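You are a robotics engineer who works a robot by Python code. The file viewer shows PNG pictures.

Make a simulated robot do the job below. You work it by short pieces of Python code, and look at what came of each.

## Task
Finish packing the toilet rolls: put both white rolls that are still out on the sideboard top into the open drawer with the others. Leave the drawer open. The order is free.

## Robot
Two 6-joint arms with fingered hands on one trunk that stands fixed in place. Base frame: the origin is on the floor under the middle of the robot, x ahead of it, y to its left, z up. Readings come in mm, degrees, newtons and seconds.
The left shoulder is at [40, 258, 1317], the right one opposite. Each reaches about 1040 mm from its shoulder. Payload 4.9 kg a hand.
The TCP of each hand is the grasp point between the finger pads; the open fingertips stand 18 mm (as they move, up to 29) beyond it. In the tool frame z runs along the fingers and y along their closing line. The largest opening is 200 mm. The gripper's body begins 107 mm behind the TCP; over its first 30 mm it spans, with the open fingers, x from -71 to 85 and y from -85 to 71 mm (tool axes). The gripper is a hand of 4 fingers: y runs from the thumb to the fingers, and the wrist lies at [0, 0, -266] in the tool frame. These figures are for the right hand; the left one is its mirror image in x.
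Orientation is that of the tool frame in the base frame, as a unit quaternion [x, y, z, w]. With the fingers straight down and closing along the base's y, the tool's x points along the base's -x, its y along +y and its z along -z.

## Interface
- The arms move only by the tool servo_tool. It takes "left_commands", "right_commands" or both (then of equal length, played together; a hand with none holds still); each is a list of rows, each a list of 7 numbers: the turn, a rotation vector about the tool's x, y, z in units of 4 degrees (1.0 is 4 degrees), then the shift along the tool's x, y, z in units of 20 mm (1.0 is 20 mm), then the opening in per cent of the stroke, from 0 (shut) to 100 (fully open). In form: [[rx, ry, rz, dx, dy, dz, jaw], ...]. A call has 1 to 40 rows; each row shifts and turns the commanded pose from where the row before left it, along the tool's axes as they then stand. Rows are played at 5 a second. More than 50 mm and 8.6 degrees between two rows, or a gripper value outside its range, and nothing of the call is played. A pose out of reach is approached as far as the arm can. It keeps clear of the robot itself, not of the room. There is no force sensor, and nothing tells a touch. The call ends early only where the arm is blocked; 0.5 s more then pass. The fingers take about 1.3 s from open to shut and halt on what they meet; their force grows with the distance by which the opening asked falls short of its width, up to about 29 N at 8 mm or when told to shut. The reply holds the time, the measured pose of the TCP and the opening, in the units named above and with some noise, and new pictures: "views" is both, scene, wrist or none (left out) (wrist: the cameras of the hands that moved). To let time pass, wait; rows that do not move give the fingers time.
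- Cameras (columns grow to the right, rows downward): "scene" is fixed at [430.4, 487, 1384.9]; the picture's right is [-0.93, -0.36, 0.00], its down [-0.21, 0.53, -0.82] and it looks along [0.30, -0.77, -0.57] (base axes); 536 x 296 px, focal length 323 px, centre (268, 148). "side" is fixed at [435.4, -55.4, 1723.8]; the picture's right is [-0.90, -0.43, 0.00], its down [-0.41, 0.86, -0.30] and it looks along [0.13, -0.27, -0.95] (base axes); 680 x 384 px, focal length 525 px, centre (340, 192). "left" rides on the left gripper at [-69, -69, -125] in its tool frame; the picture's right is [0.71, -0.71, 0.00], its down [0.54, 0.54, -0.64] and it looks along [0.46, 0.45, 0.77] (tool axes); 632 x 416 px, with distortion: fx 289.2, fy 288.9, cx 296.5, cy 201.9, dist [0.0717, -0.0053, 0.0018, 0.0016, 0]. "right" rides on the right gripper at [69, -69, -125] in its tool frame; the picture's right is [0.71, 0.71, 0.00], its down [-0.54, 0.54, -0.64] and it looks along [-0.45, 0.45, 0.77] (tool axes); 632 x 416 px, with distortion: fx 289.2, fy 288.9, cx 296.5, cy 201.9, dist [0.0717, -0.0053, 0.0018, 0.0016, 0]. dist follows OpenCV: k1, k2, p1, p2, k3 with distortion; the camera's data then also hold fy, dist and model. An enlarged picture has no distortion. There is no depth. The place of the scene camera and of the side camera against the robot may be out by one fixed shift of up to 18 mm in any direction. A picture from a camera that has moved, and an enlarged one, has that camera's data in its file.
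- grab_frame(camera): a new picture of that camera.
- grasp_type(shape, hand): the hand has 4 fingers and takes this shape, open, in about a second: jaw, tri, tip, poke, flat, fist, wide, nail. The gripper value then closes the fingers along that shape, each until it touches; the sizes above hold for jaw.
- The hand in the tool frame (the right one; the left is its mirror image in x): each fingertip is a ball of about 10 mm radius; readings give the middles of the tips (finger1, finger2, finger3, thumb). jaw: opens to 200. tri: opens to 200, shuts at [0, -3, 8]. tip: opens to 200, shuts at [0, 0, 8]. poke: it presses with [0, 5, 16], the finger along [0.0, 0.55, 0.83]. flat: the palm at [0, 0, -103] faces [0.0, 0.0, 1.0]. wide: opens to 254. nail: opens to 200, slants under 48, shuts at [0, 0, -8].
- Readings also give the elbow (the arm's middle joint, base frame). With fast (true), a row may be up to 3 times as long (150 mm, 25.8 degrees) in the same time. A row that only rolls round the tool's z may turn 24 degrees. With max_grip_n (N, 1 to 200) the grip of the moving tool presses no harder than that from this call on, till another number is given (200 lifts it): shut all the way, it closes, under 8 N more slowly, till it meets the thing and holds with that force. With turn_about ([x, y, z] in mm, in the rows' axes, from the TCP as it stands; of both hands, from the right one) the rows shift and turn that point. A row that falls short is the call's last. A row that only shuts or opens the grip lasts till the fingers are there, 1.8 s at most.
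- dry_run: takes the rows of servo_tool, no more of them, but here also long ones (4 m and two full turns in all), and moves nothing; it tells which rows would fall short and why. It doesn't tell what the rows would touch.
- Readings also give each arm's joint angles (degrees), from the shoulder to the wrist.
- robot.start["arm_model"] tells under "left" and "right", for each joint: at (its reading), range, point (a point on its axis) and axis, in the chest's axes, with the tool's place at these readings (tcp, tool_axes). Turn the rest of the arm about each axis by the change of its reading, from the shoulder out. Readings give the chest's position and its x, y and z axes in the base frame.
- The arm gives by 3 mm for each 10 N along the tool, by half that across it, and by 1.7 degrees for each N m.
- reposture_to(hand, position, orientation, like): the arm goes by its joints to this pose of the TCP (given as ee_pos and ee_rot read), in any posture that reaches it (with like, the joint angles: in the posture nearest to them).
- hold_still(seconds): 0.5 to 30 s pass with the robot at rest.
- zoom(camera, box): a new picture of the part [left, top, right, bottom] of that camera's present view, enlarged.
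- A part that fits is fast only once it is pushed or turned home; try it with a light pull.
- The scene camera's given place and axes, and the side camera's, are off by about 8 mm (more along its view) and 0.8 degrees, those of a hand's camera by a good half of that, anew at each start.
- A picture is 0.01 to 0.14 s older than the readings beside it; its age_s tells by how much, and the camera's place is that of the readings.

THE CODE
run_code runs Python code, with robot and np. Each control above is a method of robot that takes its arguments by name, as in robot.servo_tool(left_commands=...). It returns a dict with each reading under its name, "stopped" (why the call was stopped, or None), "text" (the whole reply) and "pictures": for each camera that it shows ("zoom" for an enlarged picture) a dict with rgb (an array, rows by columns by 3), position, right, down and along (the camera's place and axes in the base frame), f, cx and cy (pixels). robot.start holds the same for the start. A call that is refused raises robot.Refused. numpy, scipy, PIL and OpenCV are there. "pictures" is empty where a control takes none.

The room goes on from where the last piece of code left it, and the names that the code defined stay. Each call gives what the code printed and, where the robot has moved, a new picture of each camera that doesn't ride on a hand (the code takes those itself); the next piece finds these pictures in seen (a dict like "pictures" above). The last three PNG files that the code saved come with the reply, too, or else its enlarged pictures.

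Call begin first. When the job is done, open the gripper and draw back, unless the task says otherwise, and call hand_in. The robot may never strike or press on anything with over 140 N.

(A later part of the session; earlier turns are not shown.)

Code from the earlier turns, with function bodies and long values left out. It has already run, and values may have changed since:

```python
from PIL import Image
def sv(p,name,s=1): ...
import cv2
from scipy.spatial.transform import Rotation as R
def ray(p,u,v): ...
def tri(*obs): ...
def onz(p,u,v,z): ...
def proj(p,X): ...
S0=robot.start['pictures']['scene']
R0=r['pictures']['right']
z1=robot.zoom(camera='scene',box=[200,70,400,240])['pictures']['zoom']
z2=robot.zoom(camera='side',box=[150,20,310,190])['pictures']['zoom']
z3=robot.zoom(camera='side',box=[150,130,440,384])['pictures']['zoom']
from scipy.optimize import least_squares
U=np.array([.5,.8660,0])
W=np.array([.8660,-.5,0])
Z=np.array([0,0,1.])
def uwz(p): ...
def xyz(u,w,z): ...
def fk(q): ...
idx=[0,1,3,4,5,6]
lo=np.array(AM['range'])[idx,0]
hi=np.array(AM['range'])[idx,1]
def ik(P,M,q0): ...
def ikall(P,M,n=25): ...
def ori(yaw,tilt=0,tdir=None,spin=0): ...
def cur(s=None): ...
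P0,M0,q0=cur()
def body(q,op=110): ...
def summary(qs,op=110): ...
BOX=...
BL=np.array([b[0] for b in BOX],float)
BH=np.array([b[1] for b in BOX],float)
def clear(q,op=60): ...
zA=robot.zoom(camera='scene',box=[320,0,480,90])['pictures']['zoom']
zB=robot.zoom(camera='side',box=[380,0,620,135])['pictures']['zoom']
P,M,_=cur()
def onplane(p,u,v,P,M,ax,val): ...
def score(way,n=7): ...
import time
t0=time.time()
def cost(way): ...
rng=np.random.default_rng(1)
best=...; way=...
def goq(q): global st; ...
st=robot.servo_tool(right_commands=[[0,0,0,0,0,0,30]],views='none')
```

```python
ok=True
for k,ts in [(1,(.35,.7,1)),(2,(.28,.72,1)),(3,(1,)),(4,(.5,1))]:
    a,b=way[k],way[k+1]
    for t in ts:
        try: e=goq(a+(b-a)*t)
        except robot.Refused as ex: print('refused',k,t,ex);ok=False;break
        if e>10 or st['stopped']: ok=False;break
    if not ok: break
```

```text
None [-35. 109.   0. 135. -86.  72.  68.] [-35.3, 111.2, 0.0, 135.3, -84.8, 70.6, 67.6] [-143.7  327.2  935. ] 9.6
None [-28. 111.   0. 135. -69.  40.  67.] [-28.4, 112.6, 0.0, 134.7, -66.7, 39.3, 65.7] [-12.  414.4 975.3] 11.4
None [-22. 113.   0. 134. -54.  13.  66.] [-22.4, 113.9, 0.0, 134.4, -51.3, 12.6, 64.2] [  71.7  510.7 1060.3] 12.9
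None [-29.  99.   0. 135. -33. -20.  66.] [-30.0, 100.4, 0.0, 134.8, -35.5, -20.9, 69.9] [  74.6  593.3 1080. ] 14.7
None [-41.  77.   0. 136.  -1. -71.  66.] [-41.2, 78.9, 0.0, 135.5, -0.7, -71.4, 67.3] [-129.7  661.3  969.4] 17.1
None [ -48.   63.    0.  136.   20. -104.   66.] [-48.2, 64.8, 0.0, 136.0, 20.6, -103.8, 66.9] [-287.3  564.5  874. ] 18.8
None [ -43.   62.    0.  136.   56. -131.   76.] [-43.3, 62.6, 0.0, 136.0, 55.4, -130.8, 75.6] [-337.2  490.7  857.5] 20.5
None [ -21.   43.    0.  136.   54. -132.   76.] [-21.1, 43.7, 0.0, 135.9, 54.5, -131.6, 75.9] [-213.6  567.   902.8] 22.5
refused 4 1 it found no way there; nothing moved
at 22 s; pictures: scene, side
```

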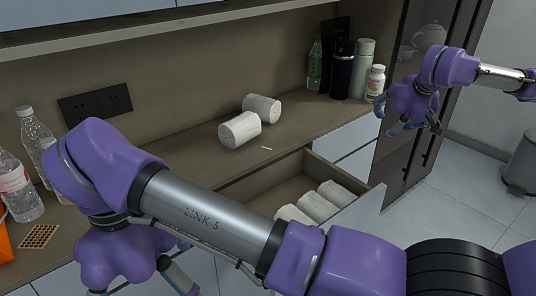

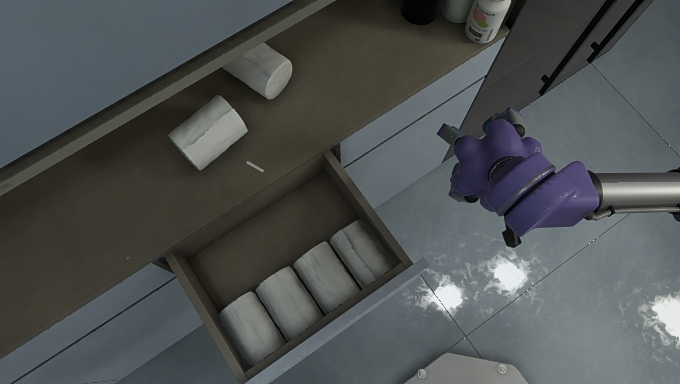

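```python
grip=30
def mkrows(P0,M0,P1,M1,g,step=25,astep=5,n=None):
    rv=R.from_matrix(M0.T@M1).as_rotvec()
    if n is None: n=int(max(1,np.ceil(np.linalg.norm(P1-P0)/step),np.ceil(np.degrees(np.linalg.norm(rv))/astep)))
    rows=[];Mk=M0
    for k in range(n):
        d=Mk.T@(P1-P0)/n
        rows.append([*map(float,np.degrees(rv)/n/4),*map(float,d/20),float(g)])
        Mk=Mk@R.from_rotvec(rv/n).as_matrix()
    return rows
def track(P0,M0,P1,M1,q,n=10,op=110):
    rv=R.from_matrix(M0.T@M1).as_rotvec();out=[]
    for t in np.linspace(0,1,n+1)[1:]:
        q,e=ik(P0+(P1-P0)*t,M0@R.from_rotvec(rv*t).as_matrix(),q);out.append((q,e))
    return out
def dry(P1,M1):
    P0,M0,q=cur()
    rr=robot.dry_run(right_commands=mkrows(P0,M0,P1,M1,grip)[:40]);print(rr['text'])
    for q,e in track(P0,M0,P1,M1,q,5): print(q.round(),round(e,1),round(clear(q)))
def move(P1,M1=None,g=None,step=25,astep=5,views='none',n=None):
    global st,grip
    P0,M0,q=cur()
    if M1 is None: M1=M0
    if g is not None: grip=g
    rows=mkrows(P0,M0,np.array(P1,float),M1,grip,step,astep,n)
    for i in range(0,len(rows),40):
        st=robot.servo_tool(right_commands=rows[i:i+40],views=views)
        if st['stopped']: break
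    P,M,q=cur()
    print('stop',st['stopped'],'uwz',uwz(P),'err',(uwz(P)-uwz(P1)).round(1),round(np.degrees(R.from_matrix(M.T@M1).magnitude()),1),'q',q.round(),'w',st['right_grip_width'])
    return st['stopped']
dry(xyz(60,620,900),ori(-30,20))
```

```text
right hand would fall short: row 12 (row 12: the arm would meet the robot's body; short by 23.0 mm and 2.0 degrees; no clear posture reaches the last pose from here; it does with the tool turned by [8.0, 13.0, 0.0] degrees about the base axes)
right fingertips at the last pose, as now bent (base frame): [[562.0, -222.0, 883.0], [607.0, -248.0, 902.0], [579.0, -296.0, 902.0], [533.0, -270.0, 883.0]]
[ -13.   24.    0.  133.   46. -136.   59.] 0.0 82
[  -6.   10.    0.  129.   38. -136.   45.] 0.0 62
[  -0.    0.    0.  125.   32. -135.   35.] 0.0 64
[   5.   -6.    0.  119.   28. -133.   29.] 0.0 67
[  10.  -11.    0.  113.   27. -132.   25.] 0.0 69
at 22 s; pictures: scene, side
```

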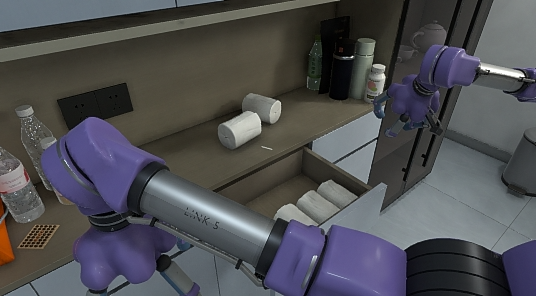

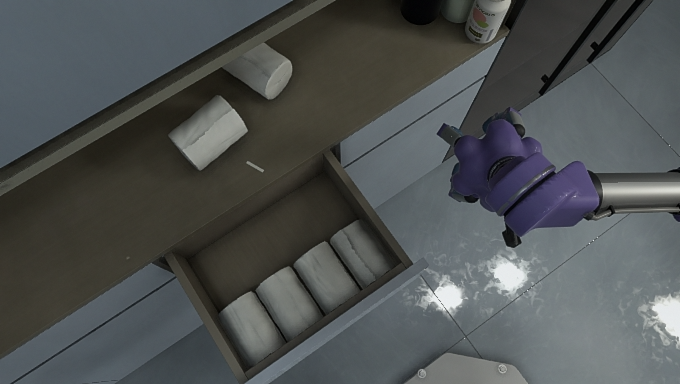

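```python
dry(xyz(10,630,900),ori(-30,15))
move(xyz(10,630,900),ori(-30,15),g=100)
V=[]
def snap(name=None):
    p=robot.grab_frame(camera='right')['pictures']['right'];V.append(p)
    if name: sv(p,name,2)
    return p
V1=snap('a.png')
```

```text
every row is in reach
right fingertips at the last pose, as now bent (base frame): [[544.0, -270.0, 885.0], [590.0, -297.0, 899.0], [563.0, -345.0, 899.0], [516.0, -318.0, 885.0]]
[ -13.   30.    0.  133.   52. -137.   64.] 0.0 89
[  -6.   20.    0.  129.   51. -140.   55.] 0.0 68
[  -0.   13.    0.  125.   51. -143.   49.] 0.0 66
[   6.    7.    0.  119.   52. -144.   44.] 0.0 69
[  11.    3.    0.  113.   54. -145.   41.] 0.0 72
stop None uwz [ 10.7 630.4 901.6] err [0.7 0.4 1.6] 0.3 q [  11.    3.    0.  113.   53. -145.   40.] w 199.2
at 25 s; pictures: scene, side, a.png
```

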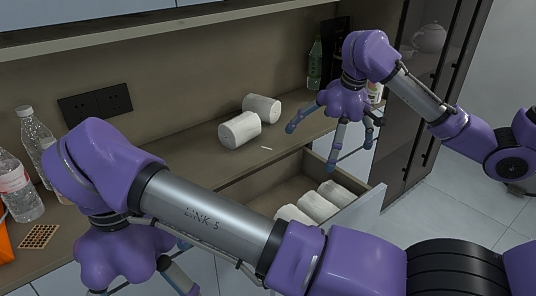

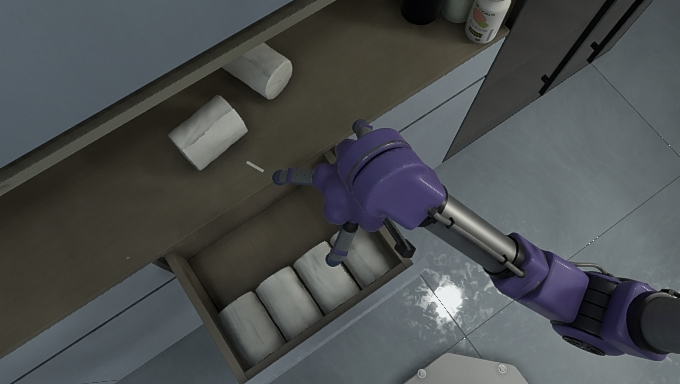

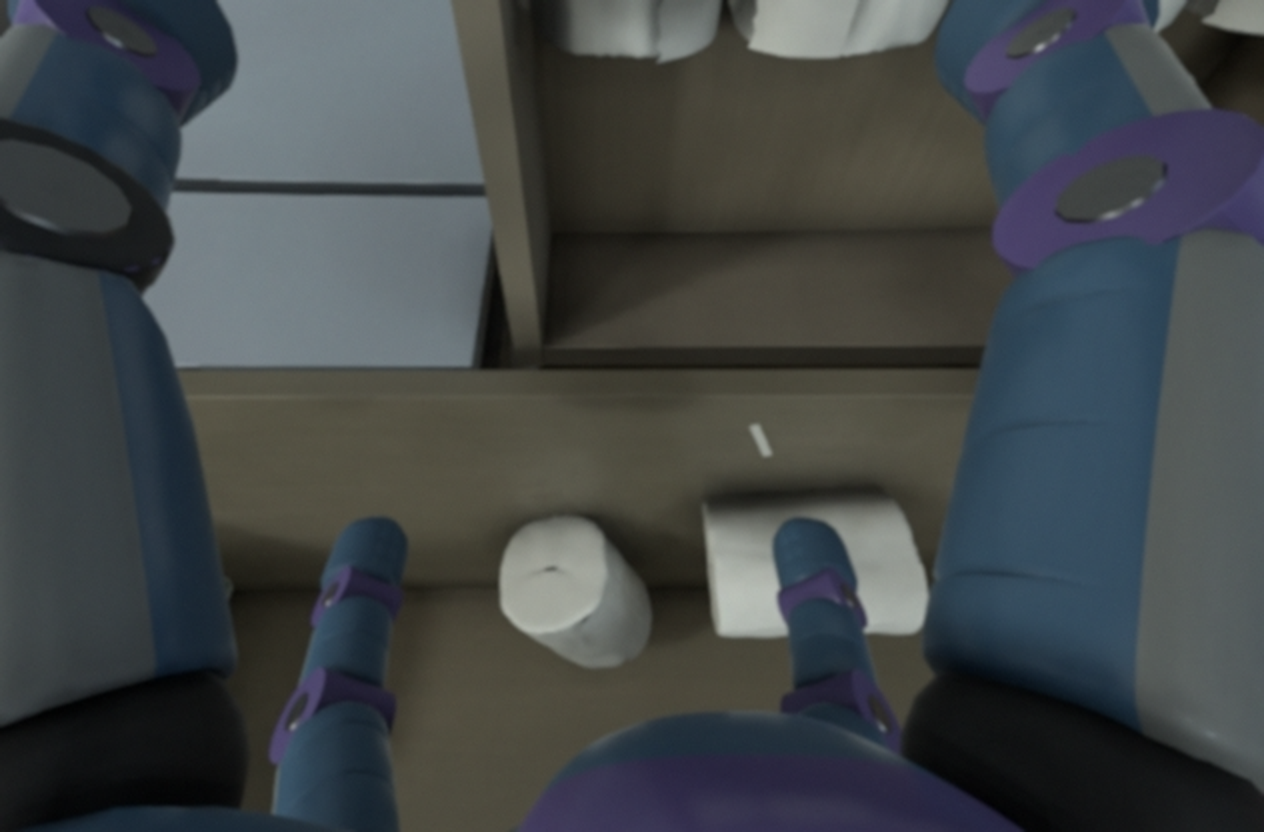

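```python
dry(xyz(150,690,870),ori(-30,10))
move(xyz(150,690,870),ori(-30,10));V2=snap('a.png')
dry(xyz(70,610,850),ori(-30,0))
move(xyz(70,610,850),ori(-30,0));V3=snap('b.png')
```

```text
every row is in reach
right fingertips at the last pose, as now bent (base frame): [[646.0, -110.0, 847.0], [779.0, -187.0, 874.0], [701.0, -322.0, 874.0], [569.0, -245.0, 847.0]]
[  15.   -1.    0.  108.   48. -143.   38.] 0.0 68
[  18.   -3.    0.  102.   44. -140.   36.] 0.0 62
[  22.   -5.    0.   96.   40. -137.   34.] 0.0 57
[  26.   -7.    0.   89.   37. -134.   33.] 0.0 45
[  30.   -8.    0.   82.   34. -130.   32.] 0.0 33
stop None uwz [150.  689.4 868.7] err [ 0.  -0.6 -1.3] 0.2 q [  30.   -8.    0.   82.   34. -130.   31.] w 199.2
every row is in reach
right fingertips at the last pose, as now bent (base frame): [[535.0, -138.0, 841.0], [670.0, -216.0, 842.0], [592.0, -351.0, 842.0], [457.0, -273.0, 841.0]]
[  27.   -7.    0.   85.   39. -135.   34.] 0.0 39
[  25.   -6.    0.   89.   44. -139.   38.] 0.0 37
[  23.   -5.    0.   92.   50. -144.   41.] 0.0 38
[  21.   -4.    0.   94.   57. -150.   46.] 0.0 35
[  19.   -2.    0.   97.   64. -155.   51.] 0.0 33
stop None uwz [ 69.3 611.6 850.9] err [-0.7  1.6  0.9] 0.5 q [  19.   -2.    0.   97.   63. -154.   50.] w 199.2
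at 28 s; pictures: scene, side, a.png, b.png
```

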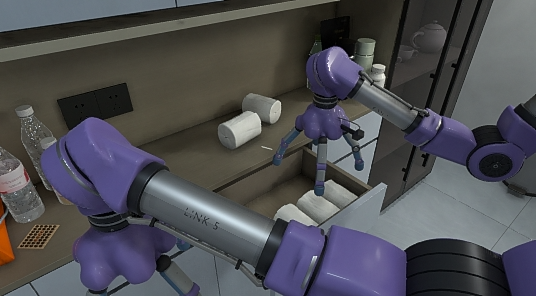

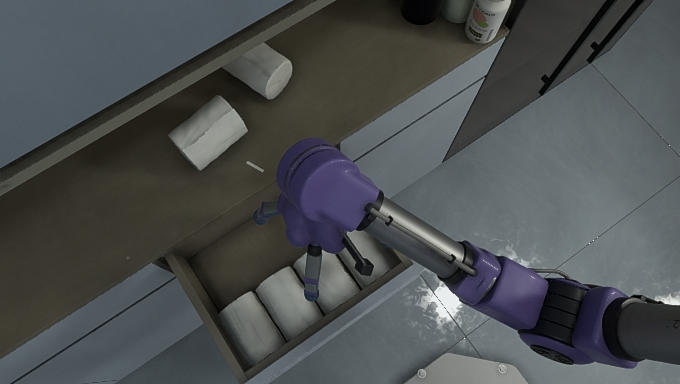

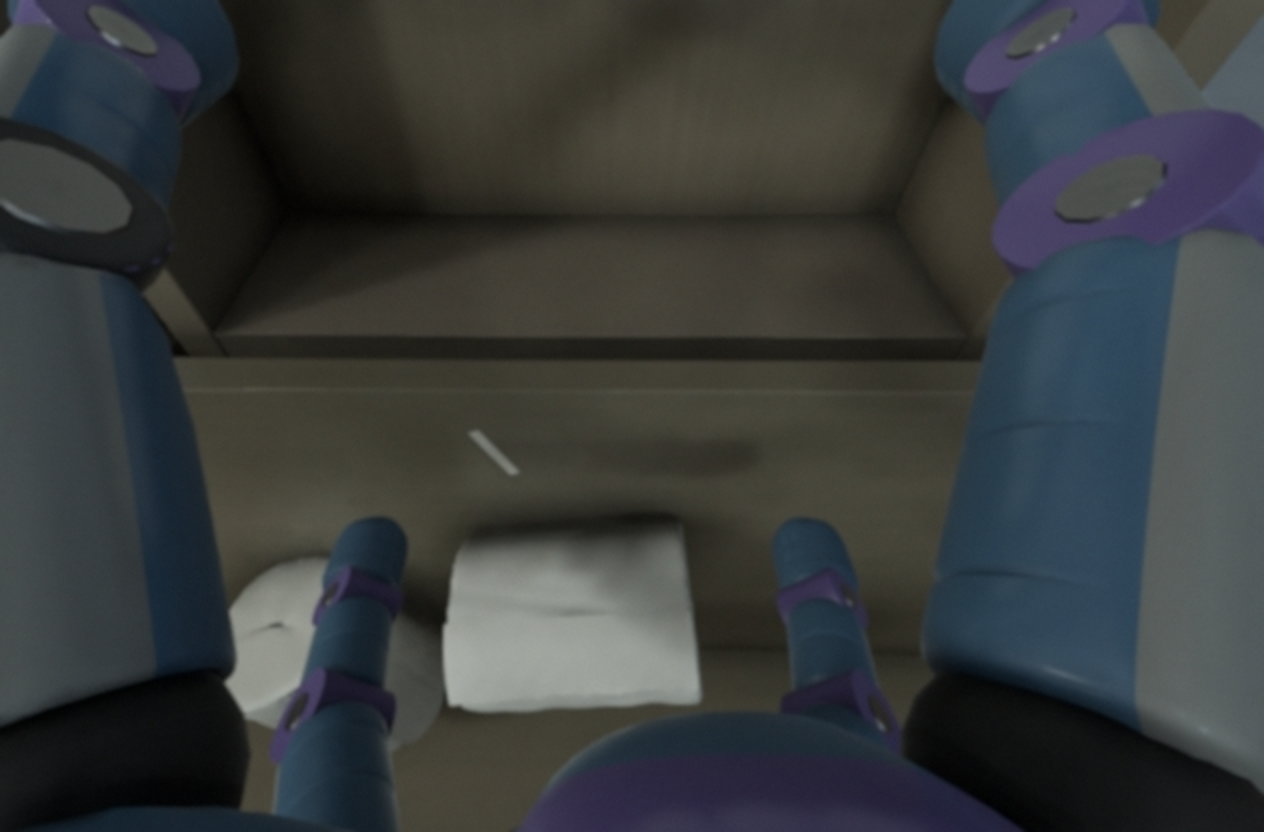

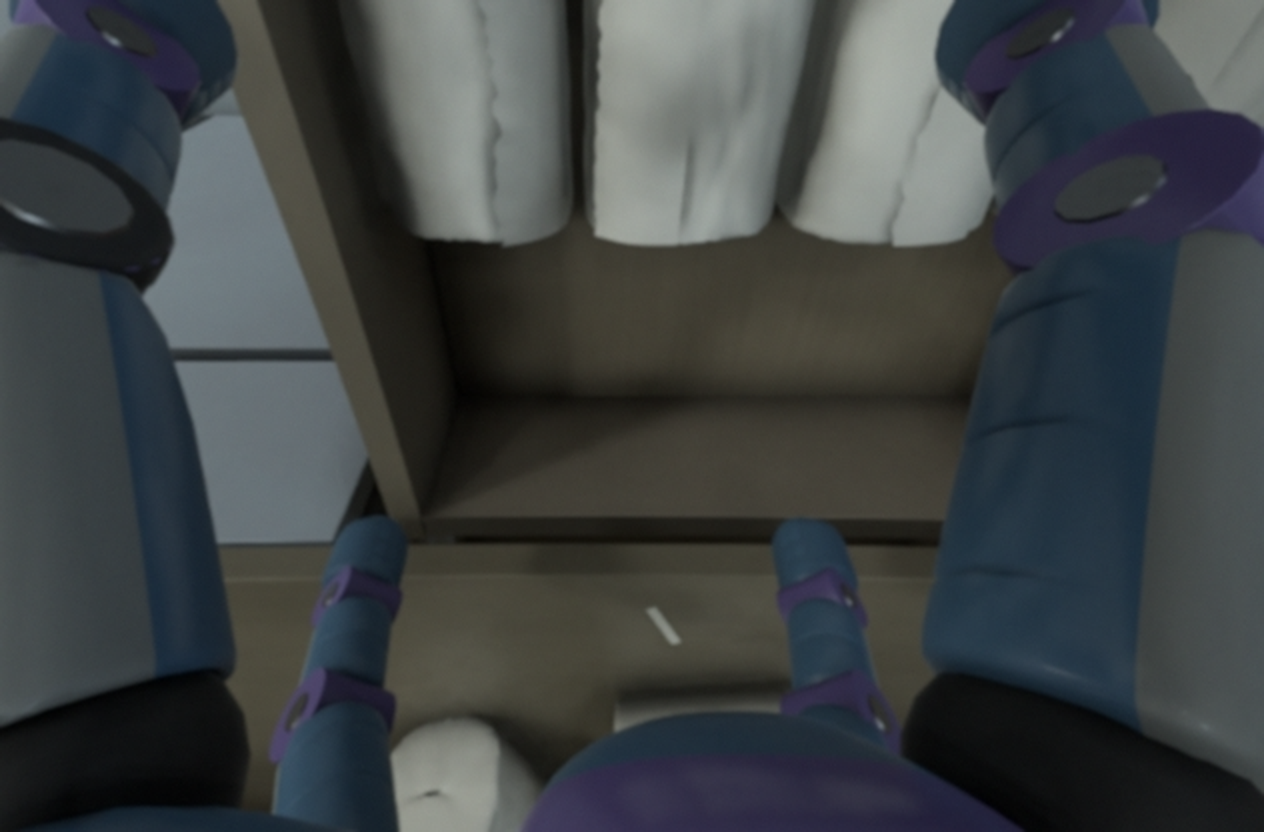

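```python
def h(p,x,y): return (p,x/2-.25,y/2-.25)
obs={
'stick_near':[h(V1,755,425),h(V2,474,432),h(V3,651,608),h(R0,704,532),(z1,219.5,137),(z2,416,341.5)],
'stick_far':[h(V1,768,456),h(V2,514,472),h(V3,676,643),h(R0,683,551),(z1,201,133.5),(z2,378,321)],
'Bface':[h(V1,550,568),h(V2,276,625),h(V3,431,794),h(R0,513,550),(z1,226,73),(z2,450,137)],
'BRfloor':[h(V1,551,234),h(V2,288,212),h(V3,456,396),(z1,271,179),(z3,384,65)],
'BRtop':[h(V1,542,347),h(V2,215,334),h(V3,421,516),(z1,273,136)],
'BLfloor':[h(V2,897,214),(z3,180,199)],
'seam1':[h(V1,660,60),h(V3,502,245)],
'panel':[(z1,410,196),(z3,535,193),h(R0,909,121)],
}
for k,o in obs.items():
    oo=[x for x in o if 'dist' in x[0]]
    if len(oo)>1: X,e=tri(*oo);print(k,uwz(X),e)
def cid(p): return 0 if 'dist' in p else (1 if abs(p['position'][1]-487)<1 else 2)
def adj(p,c):
    B=np.stack([p['right'],p['down'],p['along']],1);B=R.from_matrix(B).as_matrix()
    B2=B@R.from_rotvec(np.radians(c[3:])).as_matrix()
    q=dict(p);q['position']=p['position']+B@c[:3];q['right'],q['down'],q['along']=B2.T;return q
names=list(obs)
def resid(x):
    C=x[:18].reshape(3,6);X=x[18:].reshape(-1,3);r_=[]
    for k,Xk in zip(names,X):
        for p,u,v in obs[k]:
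            r_+=list((proj(adj(p,C[cid(p)]),Xk)[0]-[u,v])/(0.8 if cid(p)==0 else 1.5))
    r_+=list(C[0]/[3,3,3,.35,.35,.35]);r_+=list(C[1]/[10,10,12,.6,.6,.6]);r_+=list(C[2]/[10,10,12,.6,.6,.6])
    return np.array(r_)
x0=np.r_[np.zeros(18),np.concatenate([tri(*obs[k])[0] for k in names])]
s=least_squares(resid,x0);CAL=s.x[:18].reshape(3,6);print(CAL,np.abs(s.fun).max(),np.sqrt(np.mean(s.fun**2)))
for k,X in zip(names,s.x[18:].reshape(-1,3)): print(k,uwz(X))
A_=lambda p: adj(p,CAL[cid(p)])
def edge(*ob):
    A=[];b=[]
    for p,u,v in ob:
        o,d=ray(A_(p),u,v);o=uwz(o);d=np.array([d@U,d@W,d@Z]);n=np.array([d[2],-d[1]]);n/=np.linalg.norm(n);A.append(n);b.append(n@o[1:])
    return np.linalg.lstsq(np.array(A),np.array(b),rcond=None)[0]
print('top edge',edge(h(V1,600,395),h(V2,600,390),h(V3,600,575),(z3,300,86)))
print('low edge',edge(h(V1,600,368),h(V2,600,360),h(V3,600,544)))
print('wall',edge(h(V1,680,588),h(V2,740,649),(S0,600/3,374/3)))
```

```text
stick_near [ 98.3 772.5 822. ] [1.4, 0.6, 1.3, 2.7]
stick_far [112.4 803.3 822.8] [1.3, 0.9, 0.7, 1.3]
Bface [-20.2 891.6 860.3] [1.7, 1.3, 0.4, 1.5]
BRfloor [-19.9 755.9 679.4] [0.8, 0.3, 0.5]
BRtop [-21.2 757.9 776.3] [0.6, 0.2, 0.4]
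seam1 [ 34.5 613.7 757.1] [0.1, 0.1]
[[ -0.72  -1.14  -1.79   0.45   0.24   0.09]
 [  2.55   2.17   1.91   0.86   0.2    2.72]
 [ -1.68 -11.38   9.48   0.76  -0.09  -1.62]] 4.527117703174385 1.2163400587293363
stick_near [ 98.  770.  819.2]
stick_far [112.8 801.6 819.5]
Bface [-20.1 892.5 855.9]
BRfloor [-19.8 753.1 675.3]
BRtop [-20.5 754.2 774.5]
BLfloor [299.  728.1 717.2]
seam1 [ 34.9 609.6 756.9]
panel [-89.4 492.4 728.8]
top edge [737.92 822.19]
low edge [747.22 797.5 ]
wall [1072.1   812.17]
at 28 s; pictures: none, as the robot has not moved
```

```python
for k in('BLfloor','panel'): obs.pop(k)
names=list(obs)
x0=np.r_[np.zeros(18),np.concatenate([tri(*obs[k])[0] for k in names])]
s=least_squares(resid,x0);CAL=s.x[:18].reshape(3,6);print(CAL,np.abs(s.fun).max(),np.sqrt(np.mean(s.fun**2)))
for k,X in zip(names,s.x[18:].reshape(-1,3)): print(k,uwz(X))
print('top edge',edge(h(V1,600,395),h(V2,600,390),h(V3,600,575),(z3,300,86)))
print('low edge',edge(h(V1,600,368),h(V2,600,360),h(V3,600,544)))
print('wall',edge(h(V1,680,588),h(V2,740,649),(S0,600/3,374/3)))
print('BL floor',uwz(onz(A_(V2),897/2,214/2,676)),'BL top',uwz(onz(A_(V2),968/2,338/2,775)))
def cyl(c,yaw,Rr,L,n=48):
    a=np.array([np.cos(np.radians(yaw)),np.sin(np.radians(yaw)),0]);b=np.cross(Z,a);t=np.linspace(0,2*np.pi,n)
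    ring=Rr*(np.outer(np.cos(t),b)+np.outer(np.sin(t),Z))
    return [c+a*L/2+ring,c-a*L/2+ring]
def overlay(p,curves,name,s=2,crop=None):
    im=cv2.resize(p['rgb'],None,fx=s,fy=s,interpolation=cv2.INTER_CUBIC).copy()
    for c in curves:
        uv=(proj(A_(p),c)+.5)*s
        cv2.polylines(im,[np.round(uv).astype(np.int32)],False,(255,0,0),1,cv2.LINE_AA)
    if crop: im=im[crop[1]:crop[3],crop[0]:crop[2]]
    if name: Image.fromarray(im).save(name)
    return im
cA=cyl(xyz(155,878,860),65,40,118);cB=cyl(xyz(-5,950,860),-16,40,118)
a=overlay(V1,cA+cB,None,3,(650,650,1500,1100));b=overlay(V2,cA+cB,None,3,(300,700,1150,1150))
Image.fromarray(np.vstack([a,b])).save('a.png')
overlay(z2,cA+cB,'b.png');overlay(z1,cA+cB,'c.png',3,(200,50,900,550))
```

```text
[[ 0.19 -2.77 -1.69  0.47 -0.01 -0.  ]
 [ 4.36 -6.24  6.48  0.37  0.23  0.3 ]
 [-2.87 -5.25 -2.69  0.66 -0.12  0.44]] 1.3354433267974 0.48606136257137966
stick_near [ 98.  770.2 816.9]
stick_far [112.8 802.5 816.9]
Bface [-21.1 891.8 854.7]
BRfloor [-19.3 749.5 677.4]
BRtop [-21.  752.9 773.8]
seam1 [ 34.6 608.6 755.4]
top edge [737.6  820.35]
low edge [746.24 796.15]
wall [1035.91  821.7 ]
BL floor [321.4 752.  676. ] BL top [320.9 754.4 775. ]
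at 28 s; pictures: a.png, b.png, c.png
```

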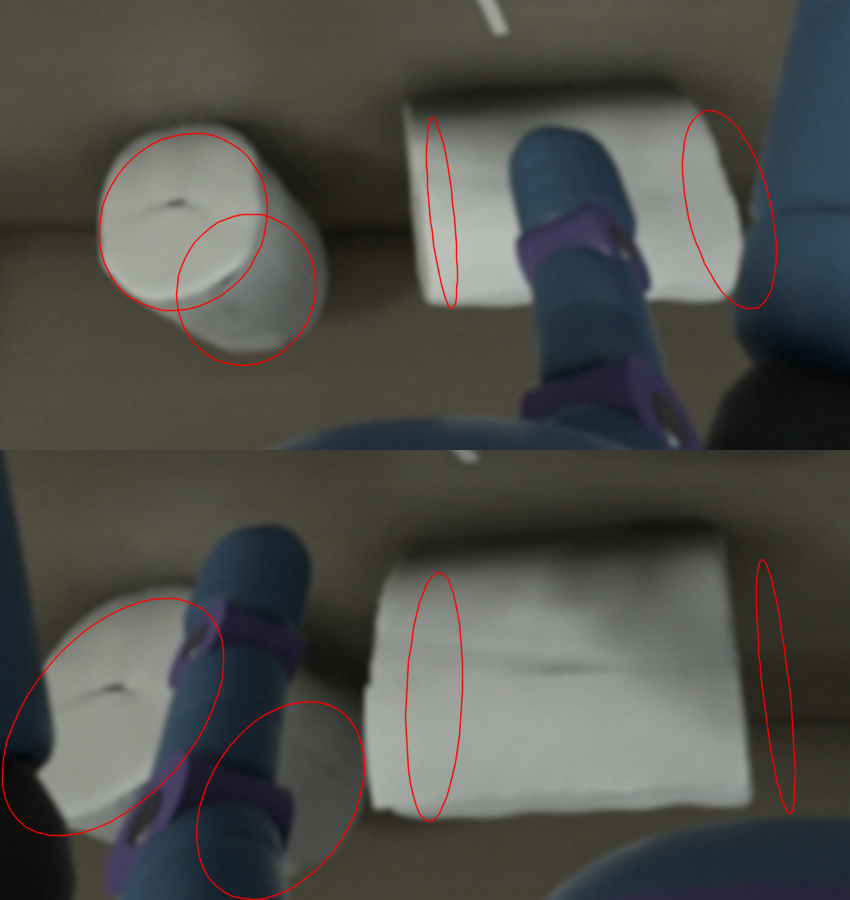

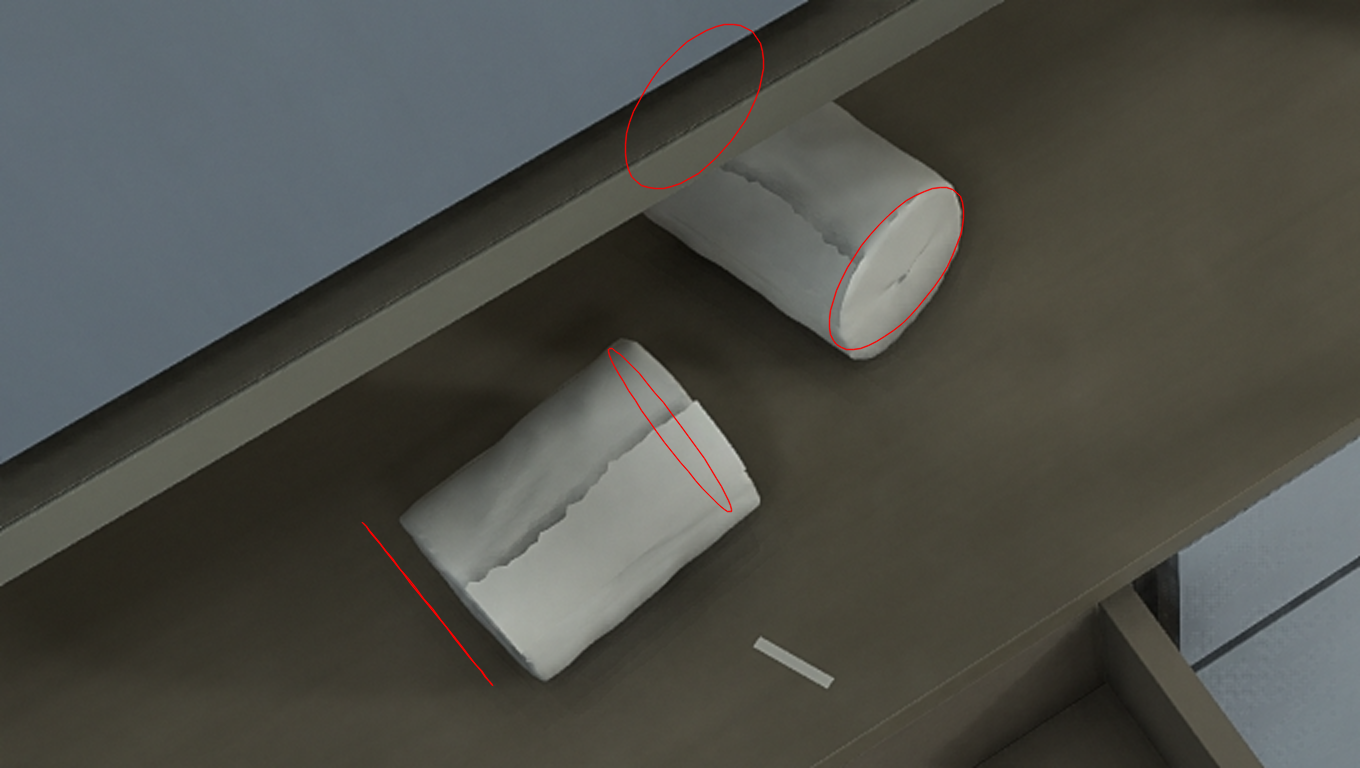

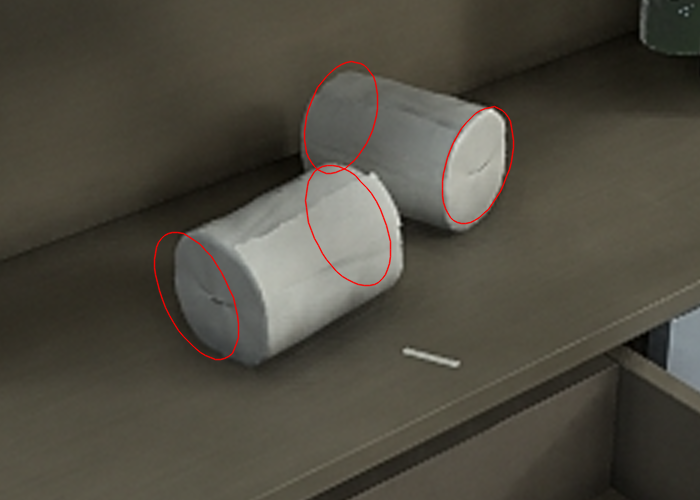

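```python
print('shelf low edge',edge((z2,0,293),(z2,501,0),(S0,0,186/3),(S0,1015/3,3/3)))
print('shelf up edge',edge((z2,0,265),(z2,455,0),(S0,0,151/3),(S0,880/3,0)))
print('door low edge',edge((z2,0,232),(z2,404,0),(S0,0,97/3),(S0,670/3,0)))
def silfit(p0,data):
    def f(x):
        c=np.vstack(cyl(xyz(x[0],x[1],x[2]),x[3],x[4],x[5],40));r_=[]
        for p,pts in data:
            hull=cv2.convexHull(proj(A_(p),c).astype(np.float32))
            dist=np.linalg.norm(xyz(*x[:3])-p['position'])/p['f']
            r_+=[cv2.pointPolygonTest(hull,(float(u),float(v)),True)*dist for u,v in pts]
        return np.array(r_+[(x[2]-x[4]-817)*.5])
    s=least_squares(f,p0,diff_step=1e-3,x_scale=1);print(s.x.round(1),np.abs(s.fun).max().round(1),s.fun.std().round(1));return s.x
def c3(pts,x0,y0,s=3): return [((x+x0)/s-.5,(y+y0)/s-.5) for x,y in pts]
dA=[(V1,c3([(410,160),(418,270),(480,303),(690,300),(742,240),(722,160),(650,100),(480,105)],650,650)),
    (V2,c3([(385,130),(366,250),(370,330),(450,365),(700,355),(748,300),(732,150),(660,88),(470,105)],300,700)),
    (z2,c3([(450,485),(570,378),(670,372),(735,450),(720,530),(590,645),(505,650),(430,560)],0,0,2)),
    (z1,c3([(176,280),(195,335),(290,352),(380,305),(402,240),(360,172),(300,172),(220,222)],200,50))]
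dB=[(V1,c3([(98,220),(125,150),(200,125),(290,190),(328,280),(300,335),(250,352),(170,318),(115,280)],650,650)),
    (V2,c3([(40,225),(100,160),(180,136),(360,320),(330,400),(60,360)],300,700)),
    (z2,c3([(850,113),(930,170),(962,220),(940,290),(870,359),(800,320),(680,238)],0,0,2)),
    (z1,c3([(303,140),(315,90),(350,71),(430,90),(500,110),(506,170),(460,232),(420,220)],200,50)),
    (R0,c3([(500,509),(545,535),(552,580),(510,622),(460,657),(420,640),(413,605),(440,562)],0,0,2))]
xA=silfit([141,875,857,65,40,118],dA);xB=silfit([-4,949,857,-14,40,118],dB)
cA=cyl(xyz(*xA[:3]),*xA[3:]);cB=cyl(xyz(*xB[:3]),*xB[3:])
a=overlay(V1,cA+cB,None,3,(650,650,1500,1100));b=overlay(V2,cA+cB,None,3,(300,700,1150,1150))
Image.fromarray(np.vstack([a,b])).save('a.png')
# rolls in drawer
ex=[]
for u in (24,108,193,278): ex+=cyl(xyz(u,550,716),-30,40,118)
ex.append(np.array([xyz(-20,752,775),xyz(321,752,775),xyz(321,478,775),xyz(-20,478,775),xyz(-20,752,775)]))
overlay(z3,ex,'b.png');overlay(V3,ex[:-1],'c.png')
```

```text
shelf low edge [ 738.94 1223.81]
shelf up edge [ 739.72 1241.79]
door low edge [ 738.   1264.63]
[143.5 874.7 856.1  69.3  42.3 115.5] 7.5 2.3
[ -2.5 946.2 854.9 -11.1  40.7 114.3] 6.3 2.2
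at 28 s; pictures: a.png, b.png, c.png
```

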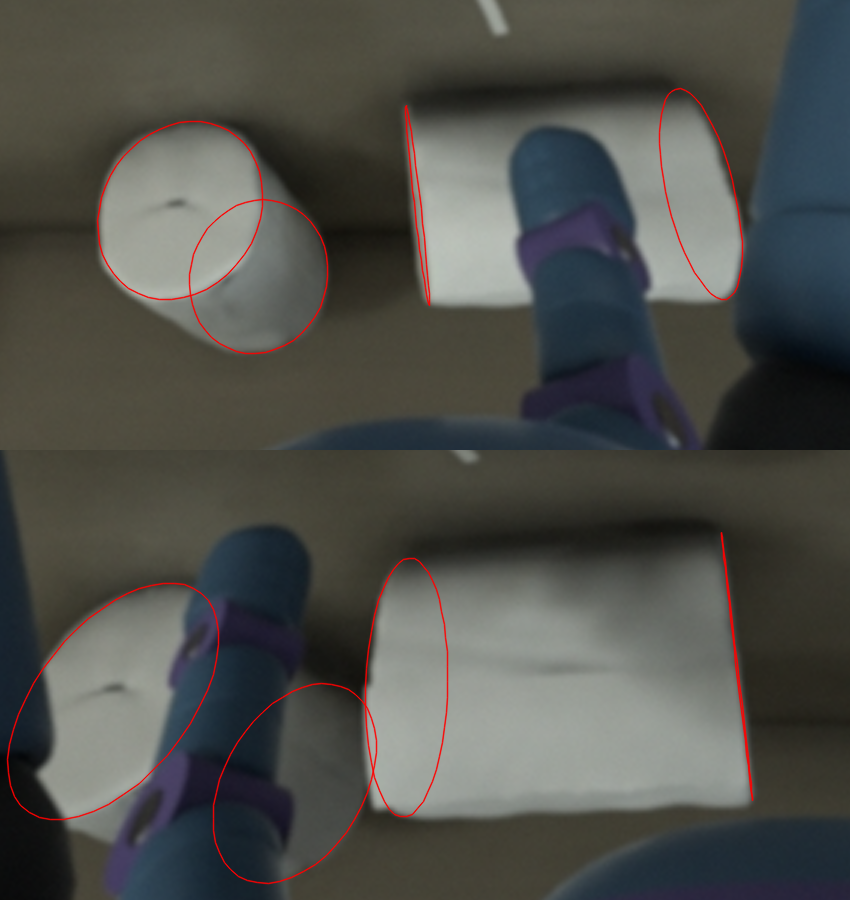

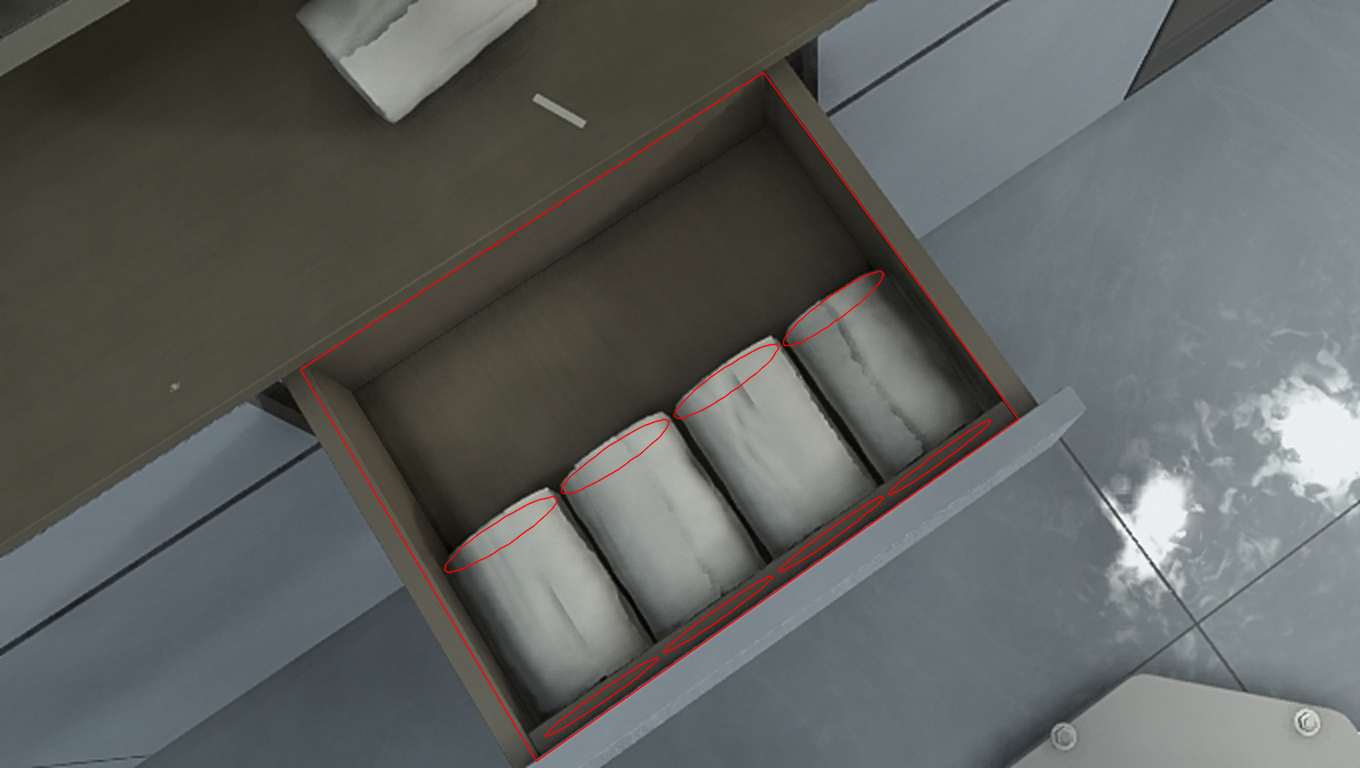

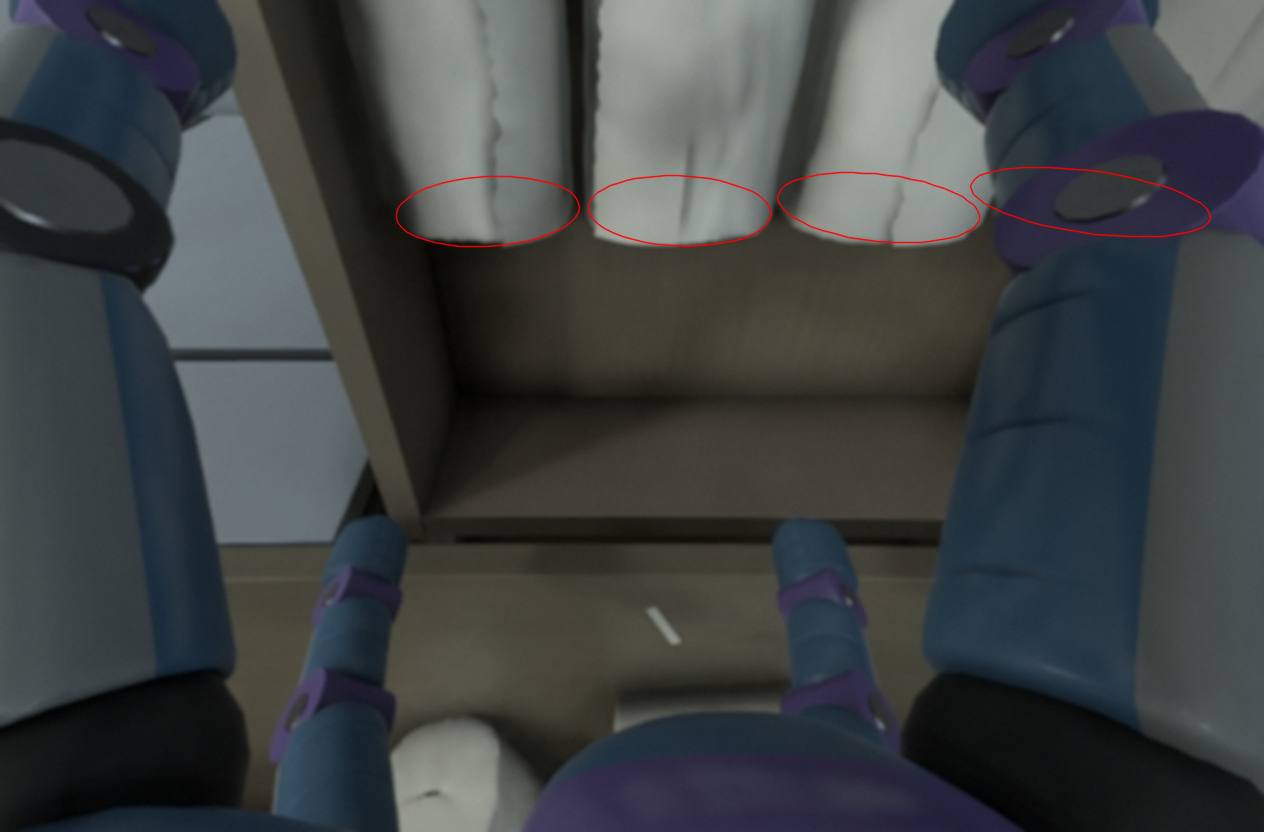

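```python
def pinch(C,yaw,tilt,r=95):
    M=ori(yaw,tilt);return np.array(C)-M@np.array([-r/2,r/2,8]),M
def hd(yaw): return np.array([np.cos(np.radians(yaw)),np.sin(np.radians(yaw)),0])
P,M,q=cur();wr=fk(q)[2][5];print('wrist',uwz(wr),proj(A_(S0),[wr,wr+Z*45,wr+Z*60]))
CA=xyz(143.5,874.7,868)
def drypath(poses):
    P0,M0,q=cur();rows=[]
    for P1,M1 in poses:
        rows+=mkrows(P0,M0,P1,M1,grip,45,8)
        q,e=track(P0,M0,P1,M1,q,4)[-1];print(q.round(),round(e,1),'wrist',uwz(fk(q)[2][5]),'elbow',uwz(fk(q)[2][3]))
        P0,M0=P1,M1
    print(len(rows),robot.dry_run(right_commands=rows[:40])['text'].split('\n')[0])
drypath([pinch(CA-90*hd(-22)+Z*10,-22,8),pinch(CA,-22,8),pinch(CA+Z*20,-22,8),pinch(xyz(80,670,890),-30,0),pinch(xyz(80,670,800),-30,-10),pinch(xyz(80,660,730),-30,-18),pinch(xyz(222,685,730),-30,-18),pinch(xyz(222,685,800),-30,-10),pinch(xyz(222,685,890),-30,0)])
```

```text
wrist [  69.4  610.1 1115.8] [[326.23  68.4 ]
 [328.23  49.  ]
 [328.93  42.23]]
[  33.   -2.    0.   80.   43. -132.   25.] 0.0 wrist [ 116.4  682.  1139.7] elbow [ -77.3  354.3 1019.6]
[  47.    1.    0.   54.   36. -114.   14.] 0.0 wrist [ 128.9  771.2 1129.7] elbow [ -63.8  424.3 1086.4]
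[  48.    1.    0.   56.   38. -118.   16.] 0.0 wrist [ 128.9  771.2 1149.7] elbow [ -62.8  426.3 1089.3]
[  20.   -5.    0.  101.   69. -164.   58.] 18.3 wrist [  79.4  596.  1151.8] elbow [-97.1 283.1 977.7]
[  23.   -0.    0.   85.   76. -160.   58.] 0.0 wrist [  80.   651.4 1081.2] elbow [-114.1  315.8  986. ]
[  26.    1.    0.   72.   71. -148.   47.] 0.0 wrist [  80.   680.7 1011. ] elbow [-116.1  333.4  994.1]
[  47.   -8.    0.   36.   47. -121.   33.] 0.0 wrist [ 222.   705.7 1011. ] elbow [ -12.7  392.4 1089.2]
[  38.  -11.    0.   60.   49. -137.   44.] 0.0 wrist [ 222.   666.4 1081.2] elbow [ -13.9  345.9 1049.6]
[  34.  -17.    0.   78.   45. -148.   49.] 0.0 wrist [ 222.   617.9 1163.7] elbow [   4.1  307.2 1039.6]
24 right hand would fall short: row 12, 20, 21, 22, 23, 24 (row 12: joint 5 at its end (1 is at the shoulder); short by 37.0 mm and 2.0 degrees; no clear posture reaches the last pose from here; it does with the tool turned by [8.0, 13.0, 0.0] degrees about the base axes)
at 28 s; pictures: scene, side
```

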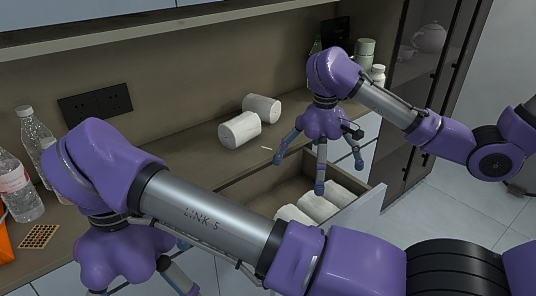

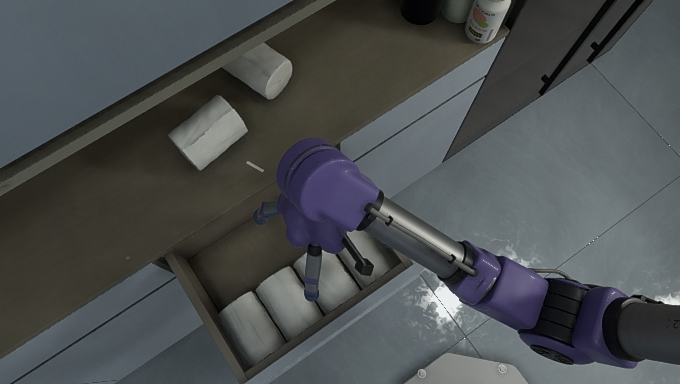

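```python
pre=[pinch(CA-90*hd(-22)+Z*10,-22,8),pinch(CA,-22,8),pinch(CA+Z*20,-22,8)]
drypath(pre+[pinch(xyz(80,680,888),-30,10),pinch(xyz(80,680,830),-30,2),pinch(xyz(80,670,780),-30,-10),pinch(xyz(80,660,730),-30,-18)])
drypath(pre+[pinch(xyz(222,690,888),-30,8),pinch(xyz(222,685,830),-30,0),pinch(xyz(222,685,780),-30,-10),pinch(xyz(222,685,730),-30,-18)])
drypath(pre+[pinch(xyz(160,690,888),-30,8),pinch(xyz(160,685,830),-30,0),pinch(xyz(222,685,780),-30,-10),pinch(xyz(222,685,730),-30,-18)])
```

```text
[  33.   -2.    0.   80.   43. -132.   25.] 0.0 wrist [ 116.4  682.  1139.7] elbow [ -77.3  354.3 1019.6]
[  47.    1.    0.   54.   36. -114.   14.] 0.0 wrist [ 128.9  771.2 1129.7] elbow [ -63.8  424.3 1086.4]
[  48.    1.    0.   56.   38. -118.   16.] 0.0 wrist [ 128.9  771.2 1149.7] elbow [ -62.8  426.3 1089.3]
[  16.   -8.    0.  105.   44. -146.   39.] 0.0 wrist [  80.   566.4 1145.9] elbow [-90.  250.8 970.2]
[  18.   -4.    0.   96.   53. -146.   43.] 0.0 wrist [  80.   603.4 1101.2] elbow [-108.4  276.   972. ]
[  22.   -0.    0.   83.   69. -152.   51.] 0.0 wrist [  80.   651.4 1061.2] elbow [-116.1  312.4  983.9]
[  26.    1.    0.   72.   71. -148.   47.] 0.0 wrist [  80.   680.7 1011. ] elbow [-116.1  333.4  994.1]
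18 every row is in reach
[  33.   -2.    0.   80.   43. -132.   25.] 0.0 wrist [ 116.4  682.  1139.7] elbow [ -77.3  354.3 1019.6]
[  47.    1.    0.   54.   36. -114.   14.] 0.0 wrist [ 128.9  771.2 1129.7] elbow [ -63.8  424.3 1086.4]
[  48.    1.    0.   56.   38. -118.   16.] 0.0 wrist [ 128.9  771.2 1149.7] elbow [ -62.8  426.3 1089.3]
[  29.  -20.    0.   83.   26. -134.   36.] 0.0 wrist [ 222.   585.5 1149.7] elbow [   8.   271.7 1026.7]
[  32.  -16.    0.   73.   36. -134.   39.] 0.0 wrist [ 222.   617.9 1103.7] elbow [  -7.3  300.  1027.9]
[  38.  -11.    0.   58.   46. -132.   40.] 0.0 wrist [ 222.   666.4 1061.2] elbow [ -15.8  346.  1048.4]
[  47.   -8.    0.   36.   47. -121.   33.] 0.0 wrist [ 222.   705.7 1011. ] elbow [ -12.7  392.4 1089.2]
18 right hand would fall short: row 11, 12, 18 (row 11: the arm would meet the robot's body; short by 8.0 mm and 0.0 degrees; another posture of the arm reaches the last pose)
[  33.   -2.    0.   80.   43. -132.   25.] 0.0 wrist [ 116.4  682.  1139.7] elbow [ -77.3  354.3 1019.6]
[  47.    1.    0.   54.   36. -114.   14.] 0.0 wrist [ 128.9  771.2 1129.7] elbow [ -63.8  424.3 1086.4]
[  48.    1.    0.   56.   38. -118.   16.] 0.0 wrist [ 128.9  771.2 1149.7] elbow [ -62.8  426.3 1089.3]
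[  24.  -15.    0.   92.   35. -141.   37.] 0.0 wrist [ 160.   585.5 1149.7] elbow [ -29.   266.6 1001.4]
[  26.  -11.    0.   83.   44. -141.   41.] 0.0 wrist [ 160.   617.9 1103.7] elbow [ -46.   291.5 1001.5]
[  38.  -11.    0.   58.   46. -132.   40.] 0.0 wrist [ 222.   666.4 1061.2] elbow [ -15.8  346.  1048.4]
[  47.   -8.    0.   36.   47. -121.   33.] 0.0 wrist [ 222.   705.7 1011. ] elbow [ -12.7  392.4 1089.2]
18 right hand would fall short: row 12 (row 12: the arm would meet the robot's body; short by 26.0 mm and 1.0 degrees; another posture of the arm reaches the last pose)
at 28 s; pictures: scene, side
```

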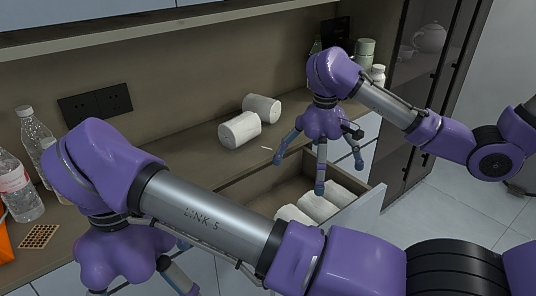

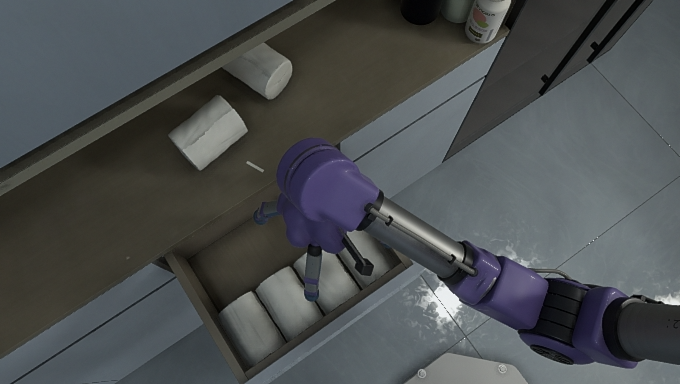

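```python
drypath(pre+[pinch(xyz(110,690,888),-30,7),pinch(xyz(110,685,830),-30,0),pinch(xyz(130,680,780),-30,-12),pinch(xyz(160,675,750),-30,-18),pinch(xyz(222,675,745),-30,-18),pinch(xyz(222,675,728),-30,-18),pinch(xyz(222,675,785),-30,-16,100),pinch(xyz(110,675,790),-30,-10)])
P,M,_=cur()
move(P+Z*25,ori(-30,8))
move(*pinch(CA-90*hd(-22)+Z*10,-22,8))
V4=snap();overlay(V4,cA+cB,'a.png')
```

```text
[  33.   -2.    0.   80.   43. -132.   25.] 0.0 wrist [ 116.4  682.  1139.7] elbow [ -77.3  354.3 1019.6]
[  47.    1.    0.   54.   36. -114.   14.] 0.0 wrist [ 128.9  771.2 1129.7] elbow [ -63.8  424.3 1086.4]
[  48.    1.    0.   56.   38. -118.   16.] 0.0 wrist [ 128.9  771.2 1149.7] elbow [ -62.8  426.3 1089.3]
[  21.  -10.    0.   98.   47. -149.   43.] 0.0 wrist [ 110.   590.  1151.5] elbow [-67.8 273.7 985.1]
[  22.   -6.    0.   90.   53. -147.   44.] 0.0 wrist [ 110.   617.9 1103.7] elbow [-83.6 289.7 984.7]
[  29.   -4.    0.   73.   63. -148.   48.] 0.0 wrist [ 130.   671.3 1061.7] elbow [ -76.3  333.7 1007.8]
[  36.   -5.    0.   59.   61. -141.   44.] 0.0 wrist [ 160.   695.7 1031. ] elbow [ -55.7  359.8 1033.6]
[  44.   -9.    0.   43.   50. -128.   38.] 0.0 wrist [ 222.   695.7 1026. ] elbow [ -15.2  378.2 1073.8]
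[  45.   -8.    0.   40.   48. -123.   35.] 0.0 wrist [ 222.   695.7 1009. ] elbow [ -14.6  381.5 1077.3]
[  41.  -10.    0.   54.   56. -139.   46.] 0.0 wrist [ 222.   682.5 1067.6] elbow [ -14.9  361.3 1060.1]
[  26.   -3.    0.   80.   66. -152.   51.] 0.0 wrist [ 110.   656.4 1071.2] elbow [-90.6 319.8 995.1]
25 every row is in reach
stop None uwz [ 69.3 610.1 874.5] err [ 0.  -1.5 -1.4] 0.4 q [  16.   -6.    0.  104.   50. -149.   42.] w 199.2
stop None uwz [121.1 720.3 875.9] err [-0.5  1.7 -0.7] 0.4 q [  33.   -2.    0.   79.   43. -132.   24.] w 199.2
at 31 s; pictures: scene, side, a.png
```

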